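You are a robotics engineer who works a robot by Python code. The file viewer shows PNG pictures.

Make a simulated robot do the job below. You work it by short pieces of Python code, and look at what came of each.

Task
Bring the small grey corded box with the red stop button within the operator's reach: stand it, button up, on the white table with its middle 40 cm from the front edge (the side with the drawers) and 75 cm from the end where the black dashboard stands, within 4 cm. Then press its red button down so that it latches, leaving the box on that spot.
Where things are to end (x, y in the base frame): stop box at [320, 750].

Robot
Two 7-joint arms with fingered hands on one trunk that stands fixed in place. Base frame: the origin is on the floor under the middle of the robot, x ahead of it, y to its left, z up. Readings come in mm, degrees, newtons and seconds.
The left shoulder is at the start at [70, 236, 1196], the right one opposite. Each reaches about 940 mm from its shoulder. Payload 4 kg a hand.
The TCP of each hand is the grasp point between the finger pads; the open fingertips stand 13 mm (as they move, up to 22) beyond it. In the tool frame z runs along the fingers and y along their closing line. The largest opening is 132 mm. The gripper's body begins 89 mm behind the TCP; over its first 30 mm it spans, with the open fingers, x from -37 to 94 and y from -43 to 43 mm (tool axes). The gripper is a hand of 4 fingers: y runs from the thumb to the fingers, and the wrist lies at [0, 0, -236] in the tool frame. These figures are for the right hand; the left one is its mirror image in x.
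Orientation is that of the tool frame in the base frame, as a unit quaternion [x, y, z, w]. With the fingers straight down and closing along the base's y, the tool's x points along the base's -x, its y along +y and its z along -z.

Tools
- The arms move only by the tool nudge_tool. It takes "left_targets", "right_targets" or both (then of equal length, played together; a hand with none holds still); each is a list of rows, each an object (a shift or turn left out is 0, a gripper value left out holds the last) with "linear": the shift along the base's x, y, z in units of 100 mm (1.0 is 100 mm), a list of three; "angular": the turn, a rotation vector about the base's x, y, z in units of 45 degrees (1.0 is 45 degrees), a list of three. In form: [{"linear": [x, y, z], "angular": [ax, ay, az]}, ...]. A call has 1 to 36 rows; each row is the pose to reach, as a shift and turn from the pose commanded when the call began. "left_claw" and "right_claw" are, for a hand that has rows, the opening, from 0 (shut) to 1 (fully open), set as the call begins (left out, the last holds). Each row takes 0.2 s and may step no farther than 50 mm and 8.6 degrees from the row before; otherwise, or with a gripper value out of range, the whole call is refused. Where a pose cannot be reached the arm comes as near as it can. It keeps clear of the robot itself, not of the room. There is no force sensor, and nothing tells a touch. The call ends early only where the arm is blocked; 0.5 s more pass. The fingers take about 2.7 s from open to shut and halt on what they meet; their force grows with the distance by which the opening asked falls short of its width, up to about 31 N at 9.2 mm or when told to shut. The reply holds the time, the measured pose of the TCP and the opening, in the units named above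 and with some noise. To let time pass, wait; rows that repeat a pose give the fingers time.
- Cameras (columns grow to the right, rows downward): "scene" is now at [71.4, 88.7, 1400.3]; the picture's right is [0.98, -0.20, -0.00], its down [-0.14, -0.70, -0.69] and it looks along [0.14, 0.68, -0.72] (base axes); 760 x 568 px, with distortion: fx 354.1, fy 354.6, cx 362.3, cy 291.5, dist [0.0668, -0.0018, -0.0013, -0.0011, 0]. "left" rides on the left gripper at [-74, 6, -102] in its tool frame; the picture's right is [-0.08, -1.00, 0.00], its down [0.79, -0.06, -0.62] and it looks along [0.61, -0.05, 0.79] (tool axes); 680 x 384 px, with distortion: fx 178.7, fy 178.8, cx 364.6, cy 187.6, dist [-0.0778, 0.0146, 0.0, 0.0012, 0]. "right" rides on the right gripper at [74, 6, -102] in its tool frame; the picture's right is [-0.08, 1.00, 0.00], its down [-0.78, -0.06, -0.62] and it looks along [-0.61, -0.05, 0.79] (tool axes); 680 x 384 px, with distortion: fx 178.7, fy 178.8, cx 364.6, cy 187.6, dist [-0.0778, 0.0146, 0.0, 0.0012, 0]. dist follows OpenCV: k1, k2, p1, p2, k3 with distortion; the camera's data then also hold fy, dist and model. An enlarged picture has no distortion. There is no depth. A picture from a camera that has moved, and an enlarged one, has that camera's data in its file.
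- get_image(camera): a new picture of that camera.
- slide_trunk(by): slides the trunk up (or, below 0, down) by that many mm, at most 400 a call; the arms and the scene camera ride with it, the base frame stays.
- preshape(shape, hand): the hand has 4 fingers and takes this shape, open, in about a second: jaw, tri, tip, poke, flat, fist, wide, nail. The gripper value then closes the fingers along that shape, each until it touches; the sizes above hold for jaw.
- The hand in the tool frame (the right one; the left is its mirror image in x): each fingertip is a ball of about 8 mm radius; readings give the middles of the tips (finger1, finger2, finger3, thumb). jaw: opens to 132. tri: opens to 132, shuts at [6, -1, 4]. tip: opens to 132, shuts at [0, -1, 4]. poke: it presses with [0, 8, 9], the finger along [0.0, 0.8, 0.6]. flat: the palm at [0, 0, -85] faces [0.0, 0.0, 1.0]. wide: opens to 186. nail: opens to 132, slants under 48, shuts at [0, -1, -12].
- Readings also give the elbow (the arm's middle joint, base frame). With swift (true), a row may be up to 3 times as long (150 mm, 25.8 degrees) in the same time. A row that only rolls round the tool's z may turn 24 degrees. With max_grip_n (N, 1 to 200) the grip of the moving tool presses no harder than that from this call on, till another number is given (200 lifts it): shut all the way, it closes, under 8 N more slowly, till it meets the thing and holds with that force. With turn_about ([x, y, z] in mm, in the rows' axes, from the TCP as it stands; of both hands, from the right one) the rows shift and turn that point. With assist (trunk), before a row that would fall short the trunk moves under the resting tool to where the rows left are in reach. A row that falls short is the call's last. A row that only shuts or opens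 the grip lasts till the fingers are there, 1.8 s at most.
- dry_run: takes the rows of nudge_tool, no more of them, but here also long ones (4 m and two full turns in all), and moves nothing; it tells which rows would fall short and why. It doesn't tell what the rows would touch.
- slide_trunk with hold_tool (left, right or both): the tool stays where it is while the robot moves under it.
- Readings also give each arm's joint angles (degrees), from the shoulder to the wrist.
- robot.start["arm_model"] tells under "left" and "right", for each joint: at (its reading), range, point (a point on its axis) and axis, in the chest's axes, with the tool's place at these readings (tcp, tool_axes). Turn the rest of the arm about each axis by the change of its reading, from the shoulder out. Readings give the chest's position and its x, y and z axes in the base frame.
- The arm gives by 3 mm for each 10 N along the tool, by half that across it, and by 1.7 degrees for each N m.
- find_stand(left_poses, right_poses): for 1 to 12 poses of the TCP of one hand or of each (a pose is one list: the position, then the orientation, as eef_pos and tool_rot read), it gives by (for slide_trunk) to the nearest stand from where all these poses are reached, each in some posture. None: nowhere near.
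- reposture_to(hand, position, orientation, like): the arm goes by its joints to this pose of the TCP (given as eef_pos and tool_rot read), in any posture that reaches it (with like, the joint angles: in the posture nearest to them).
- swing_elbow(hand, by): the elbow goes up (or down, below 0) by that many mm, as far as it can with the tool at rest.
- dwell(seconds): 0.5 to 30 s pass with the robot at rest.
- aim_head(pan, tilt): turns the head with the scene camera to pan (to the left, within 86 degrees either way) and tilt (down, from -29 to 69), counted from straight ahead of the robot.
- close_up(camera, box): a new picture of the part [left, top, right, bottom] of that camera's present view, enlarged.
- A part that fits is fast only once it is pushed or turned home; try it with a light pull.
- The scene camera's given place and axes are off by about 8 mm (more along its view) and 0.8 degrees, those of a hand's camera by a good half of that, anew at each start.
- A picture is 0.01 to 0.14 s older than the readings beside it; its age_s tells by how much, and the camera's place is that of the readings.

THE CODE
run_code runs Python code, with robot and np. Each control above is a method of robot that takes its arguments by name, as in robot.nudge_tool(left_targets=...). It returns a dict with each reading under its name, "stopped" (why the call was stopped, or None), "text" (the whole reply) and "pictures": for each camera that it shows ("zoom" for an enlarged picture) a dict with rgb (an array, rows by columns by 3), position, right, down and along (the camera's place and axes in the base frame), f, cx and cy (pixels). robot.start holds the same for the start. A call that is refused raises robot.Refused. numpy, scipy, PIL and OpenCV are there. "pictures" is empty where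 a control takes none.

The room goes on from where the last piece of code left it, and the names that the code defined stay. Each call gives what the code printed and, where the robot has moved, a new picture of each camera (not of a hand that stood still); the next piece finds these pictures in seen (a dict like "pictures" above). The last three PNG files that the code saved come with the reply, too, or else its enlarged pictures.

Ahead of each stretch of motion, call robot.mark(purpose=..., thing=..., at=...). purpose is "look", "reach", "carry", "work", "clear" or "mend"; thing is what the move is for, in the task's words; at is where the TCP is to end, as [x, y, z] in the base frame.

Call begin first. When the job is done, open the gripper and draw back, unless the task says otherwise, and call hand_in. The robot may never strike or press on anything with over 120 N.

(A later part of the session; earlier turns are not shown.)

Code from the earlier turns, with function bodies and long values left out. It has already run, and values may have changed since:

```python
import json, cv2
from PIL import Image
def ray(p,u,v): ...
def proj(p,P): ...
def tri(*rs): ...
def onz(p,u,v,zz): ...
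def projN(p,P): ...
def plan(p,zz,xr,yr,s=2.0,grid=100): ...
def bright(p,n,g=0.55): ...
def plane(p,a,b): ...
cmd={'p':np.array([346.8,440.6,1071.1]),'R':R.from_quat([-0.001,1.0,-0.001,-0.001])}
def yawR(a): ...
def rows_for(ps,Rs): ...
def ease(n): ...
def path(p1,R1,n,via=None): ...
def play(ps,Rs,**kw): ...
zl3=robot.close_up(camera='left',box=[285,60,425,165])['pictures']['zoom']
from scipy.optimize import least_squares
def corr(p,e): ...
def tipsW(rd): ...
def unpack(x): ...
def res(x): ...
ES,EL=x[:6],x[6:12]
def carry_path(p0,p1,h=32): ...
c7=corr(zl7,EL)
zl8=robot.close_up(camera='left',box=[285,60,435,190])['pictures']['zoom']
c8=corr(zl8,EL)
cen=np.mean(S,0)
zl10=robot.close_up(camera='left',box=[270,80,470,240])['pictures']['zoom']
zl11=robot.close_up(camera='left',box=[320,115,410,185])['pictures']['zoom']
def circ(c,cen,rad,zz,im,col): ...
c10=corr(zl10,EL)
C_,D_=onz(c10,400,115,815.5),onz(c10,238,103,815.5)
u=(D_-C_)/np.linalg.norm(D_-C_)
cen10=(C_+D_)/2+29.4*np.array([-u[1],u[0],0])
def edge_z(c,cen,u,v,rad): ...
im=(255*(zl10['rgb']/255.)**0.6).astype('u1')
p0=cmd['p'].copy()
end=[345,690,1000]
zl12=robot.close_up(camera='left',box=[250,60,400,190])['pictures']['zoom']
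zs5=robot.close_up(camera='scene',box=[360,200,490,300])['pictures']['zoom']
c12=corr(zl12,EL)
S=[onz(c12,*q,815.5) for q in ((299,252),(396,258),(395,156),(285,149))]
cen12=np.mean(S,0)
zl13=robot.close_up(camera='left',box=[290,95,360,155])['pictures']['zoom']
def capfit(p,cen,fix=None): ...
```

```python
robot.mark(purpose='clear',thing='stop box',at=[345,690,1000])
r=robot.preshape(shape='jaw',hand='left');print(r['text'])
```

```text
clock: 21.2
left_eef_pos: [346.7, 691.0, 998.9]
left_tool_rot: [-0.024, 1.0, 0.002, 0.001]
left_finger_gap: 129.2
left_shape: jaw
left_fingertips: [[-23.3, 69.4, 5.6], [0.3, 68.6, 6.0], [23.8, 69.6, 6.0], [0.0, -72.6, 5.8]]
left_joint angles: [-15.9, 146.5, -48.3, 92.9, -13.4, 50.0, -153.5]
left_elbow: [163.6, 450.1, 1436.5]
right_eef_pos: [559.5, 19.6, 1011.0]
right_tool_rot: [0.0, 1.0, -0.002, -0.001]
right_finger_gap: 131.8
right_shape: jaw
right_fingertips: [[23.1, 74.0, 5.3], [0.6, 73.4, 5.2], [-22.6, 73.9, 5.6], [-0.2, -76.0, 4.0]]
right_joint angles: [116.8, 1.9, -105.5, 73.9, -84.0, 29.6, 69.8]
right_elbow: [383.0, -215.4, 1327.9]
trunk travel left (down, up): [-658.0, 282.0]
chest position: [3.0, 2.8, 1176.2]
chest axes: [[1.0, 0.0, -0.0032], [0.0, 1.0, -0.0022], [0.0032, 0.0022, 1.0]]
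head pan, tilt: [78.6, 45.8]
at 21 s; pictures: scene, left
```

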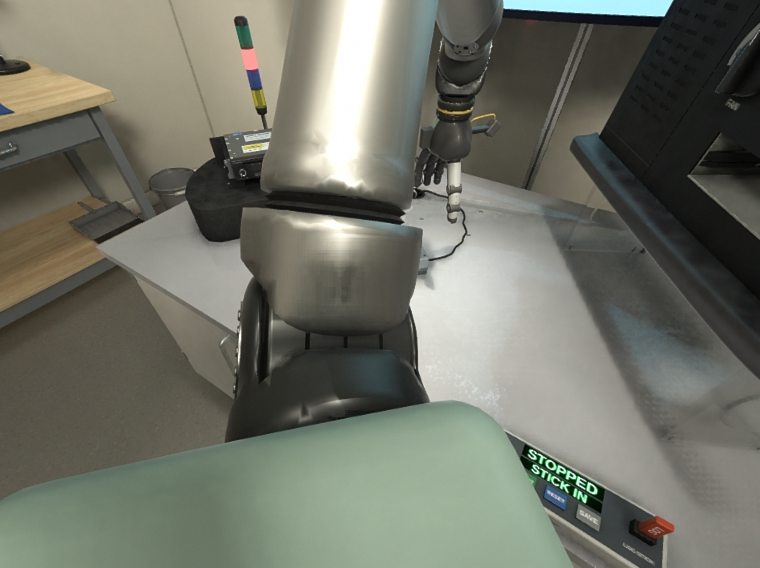

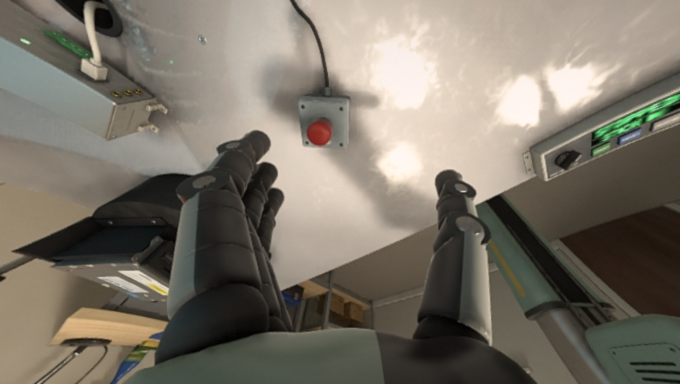

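Request:
hand_in()

```text
Handed in.
```

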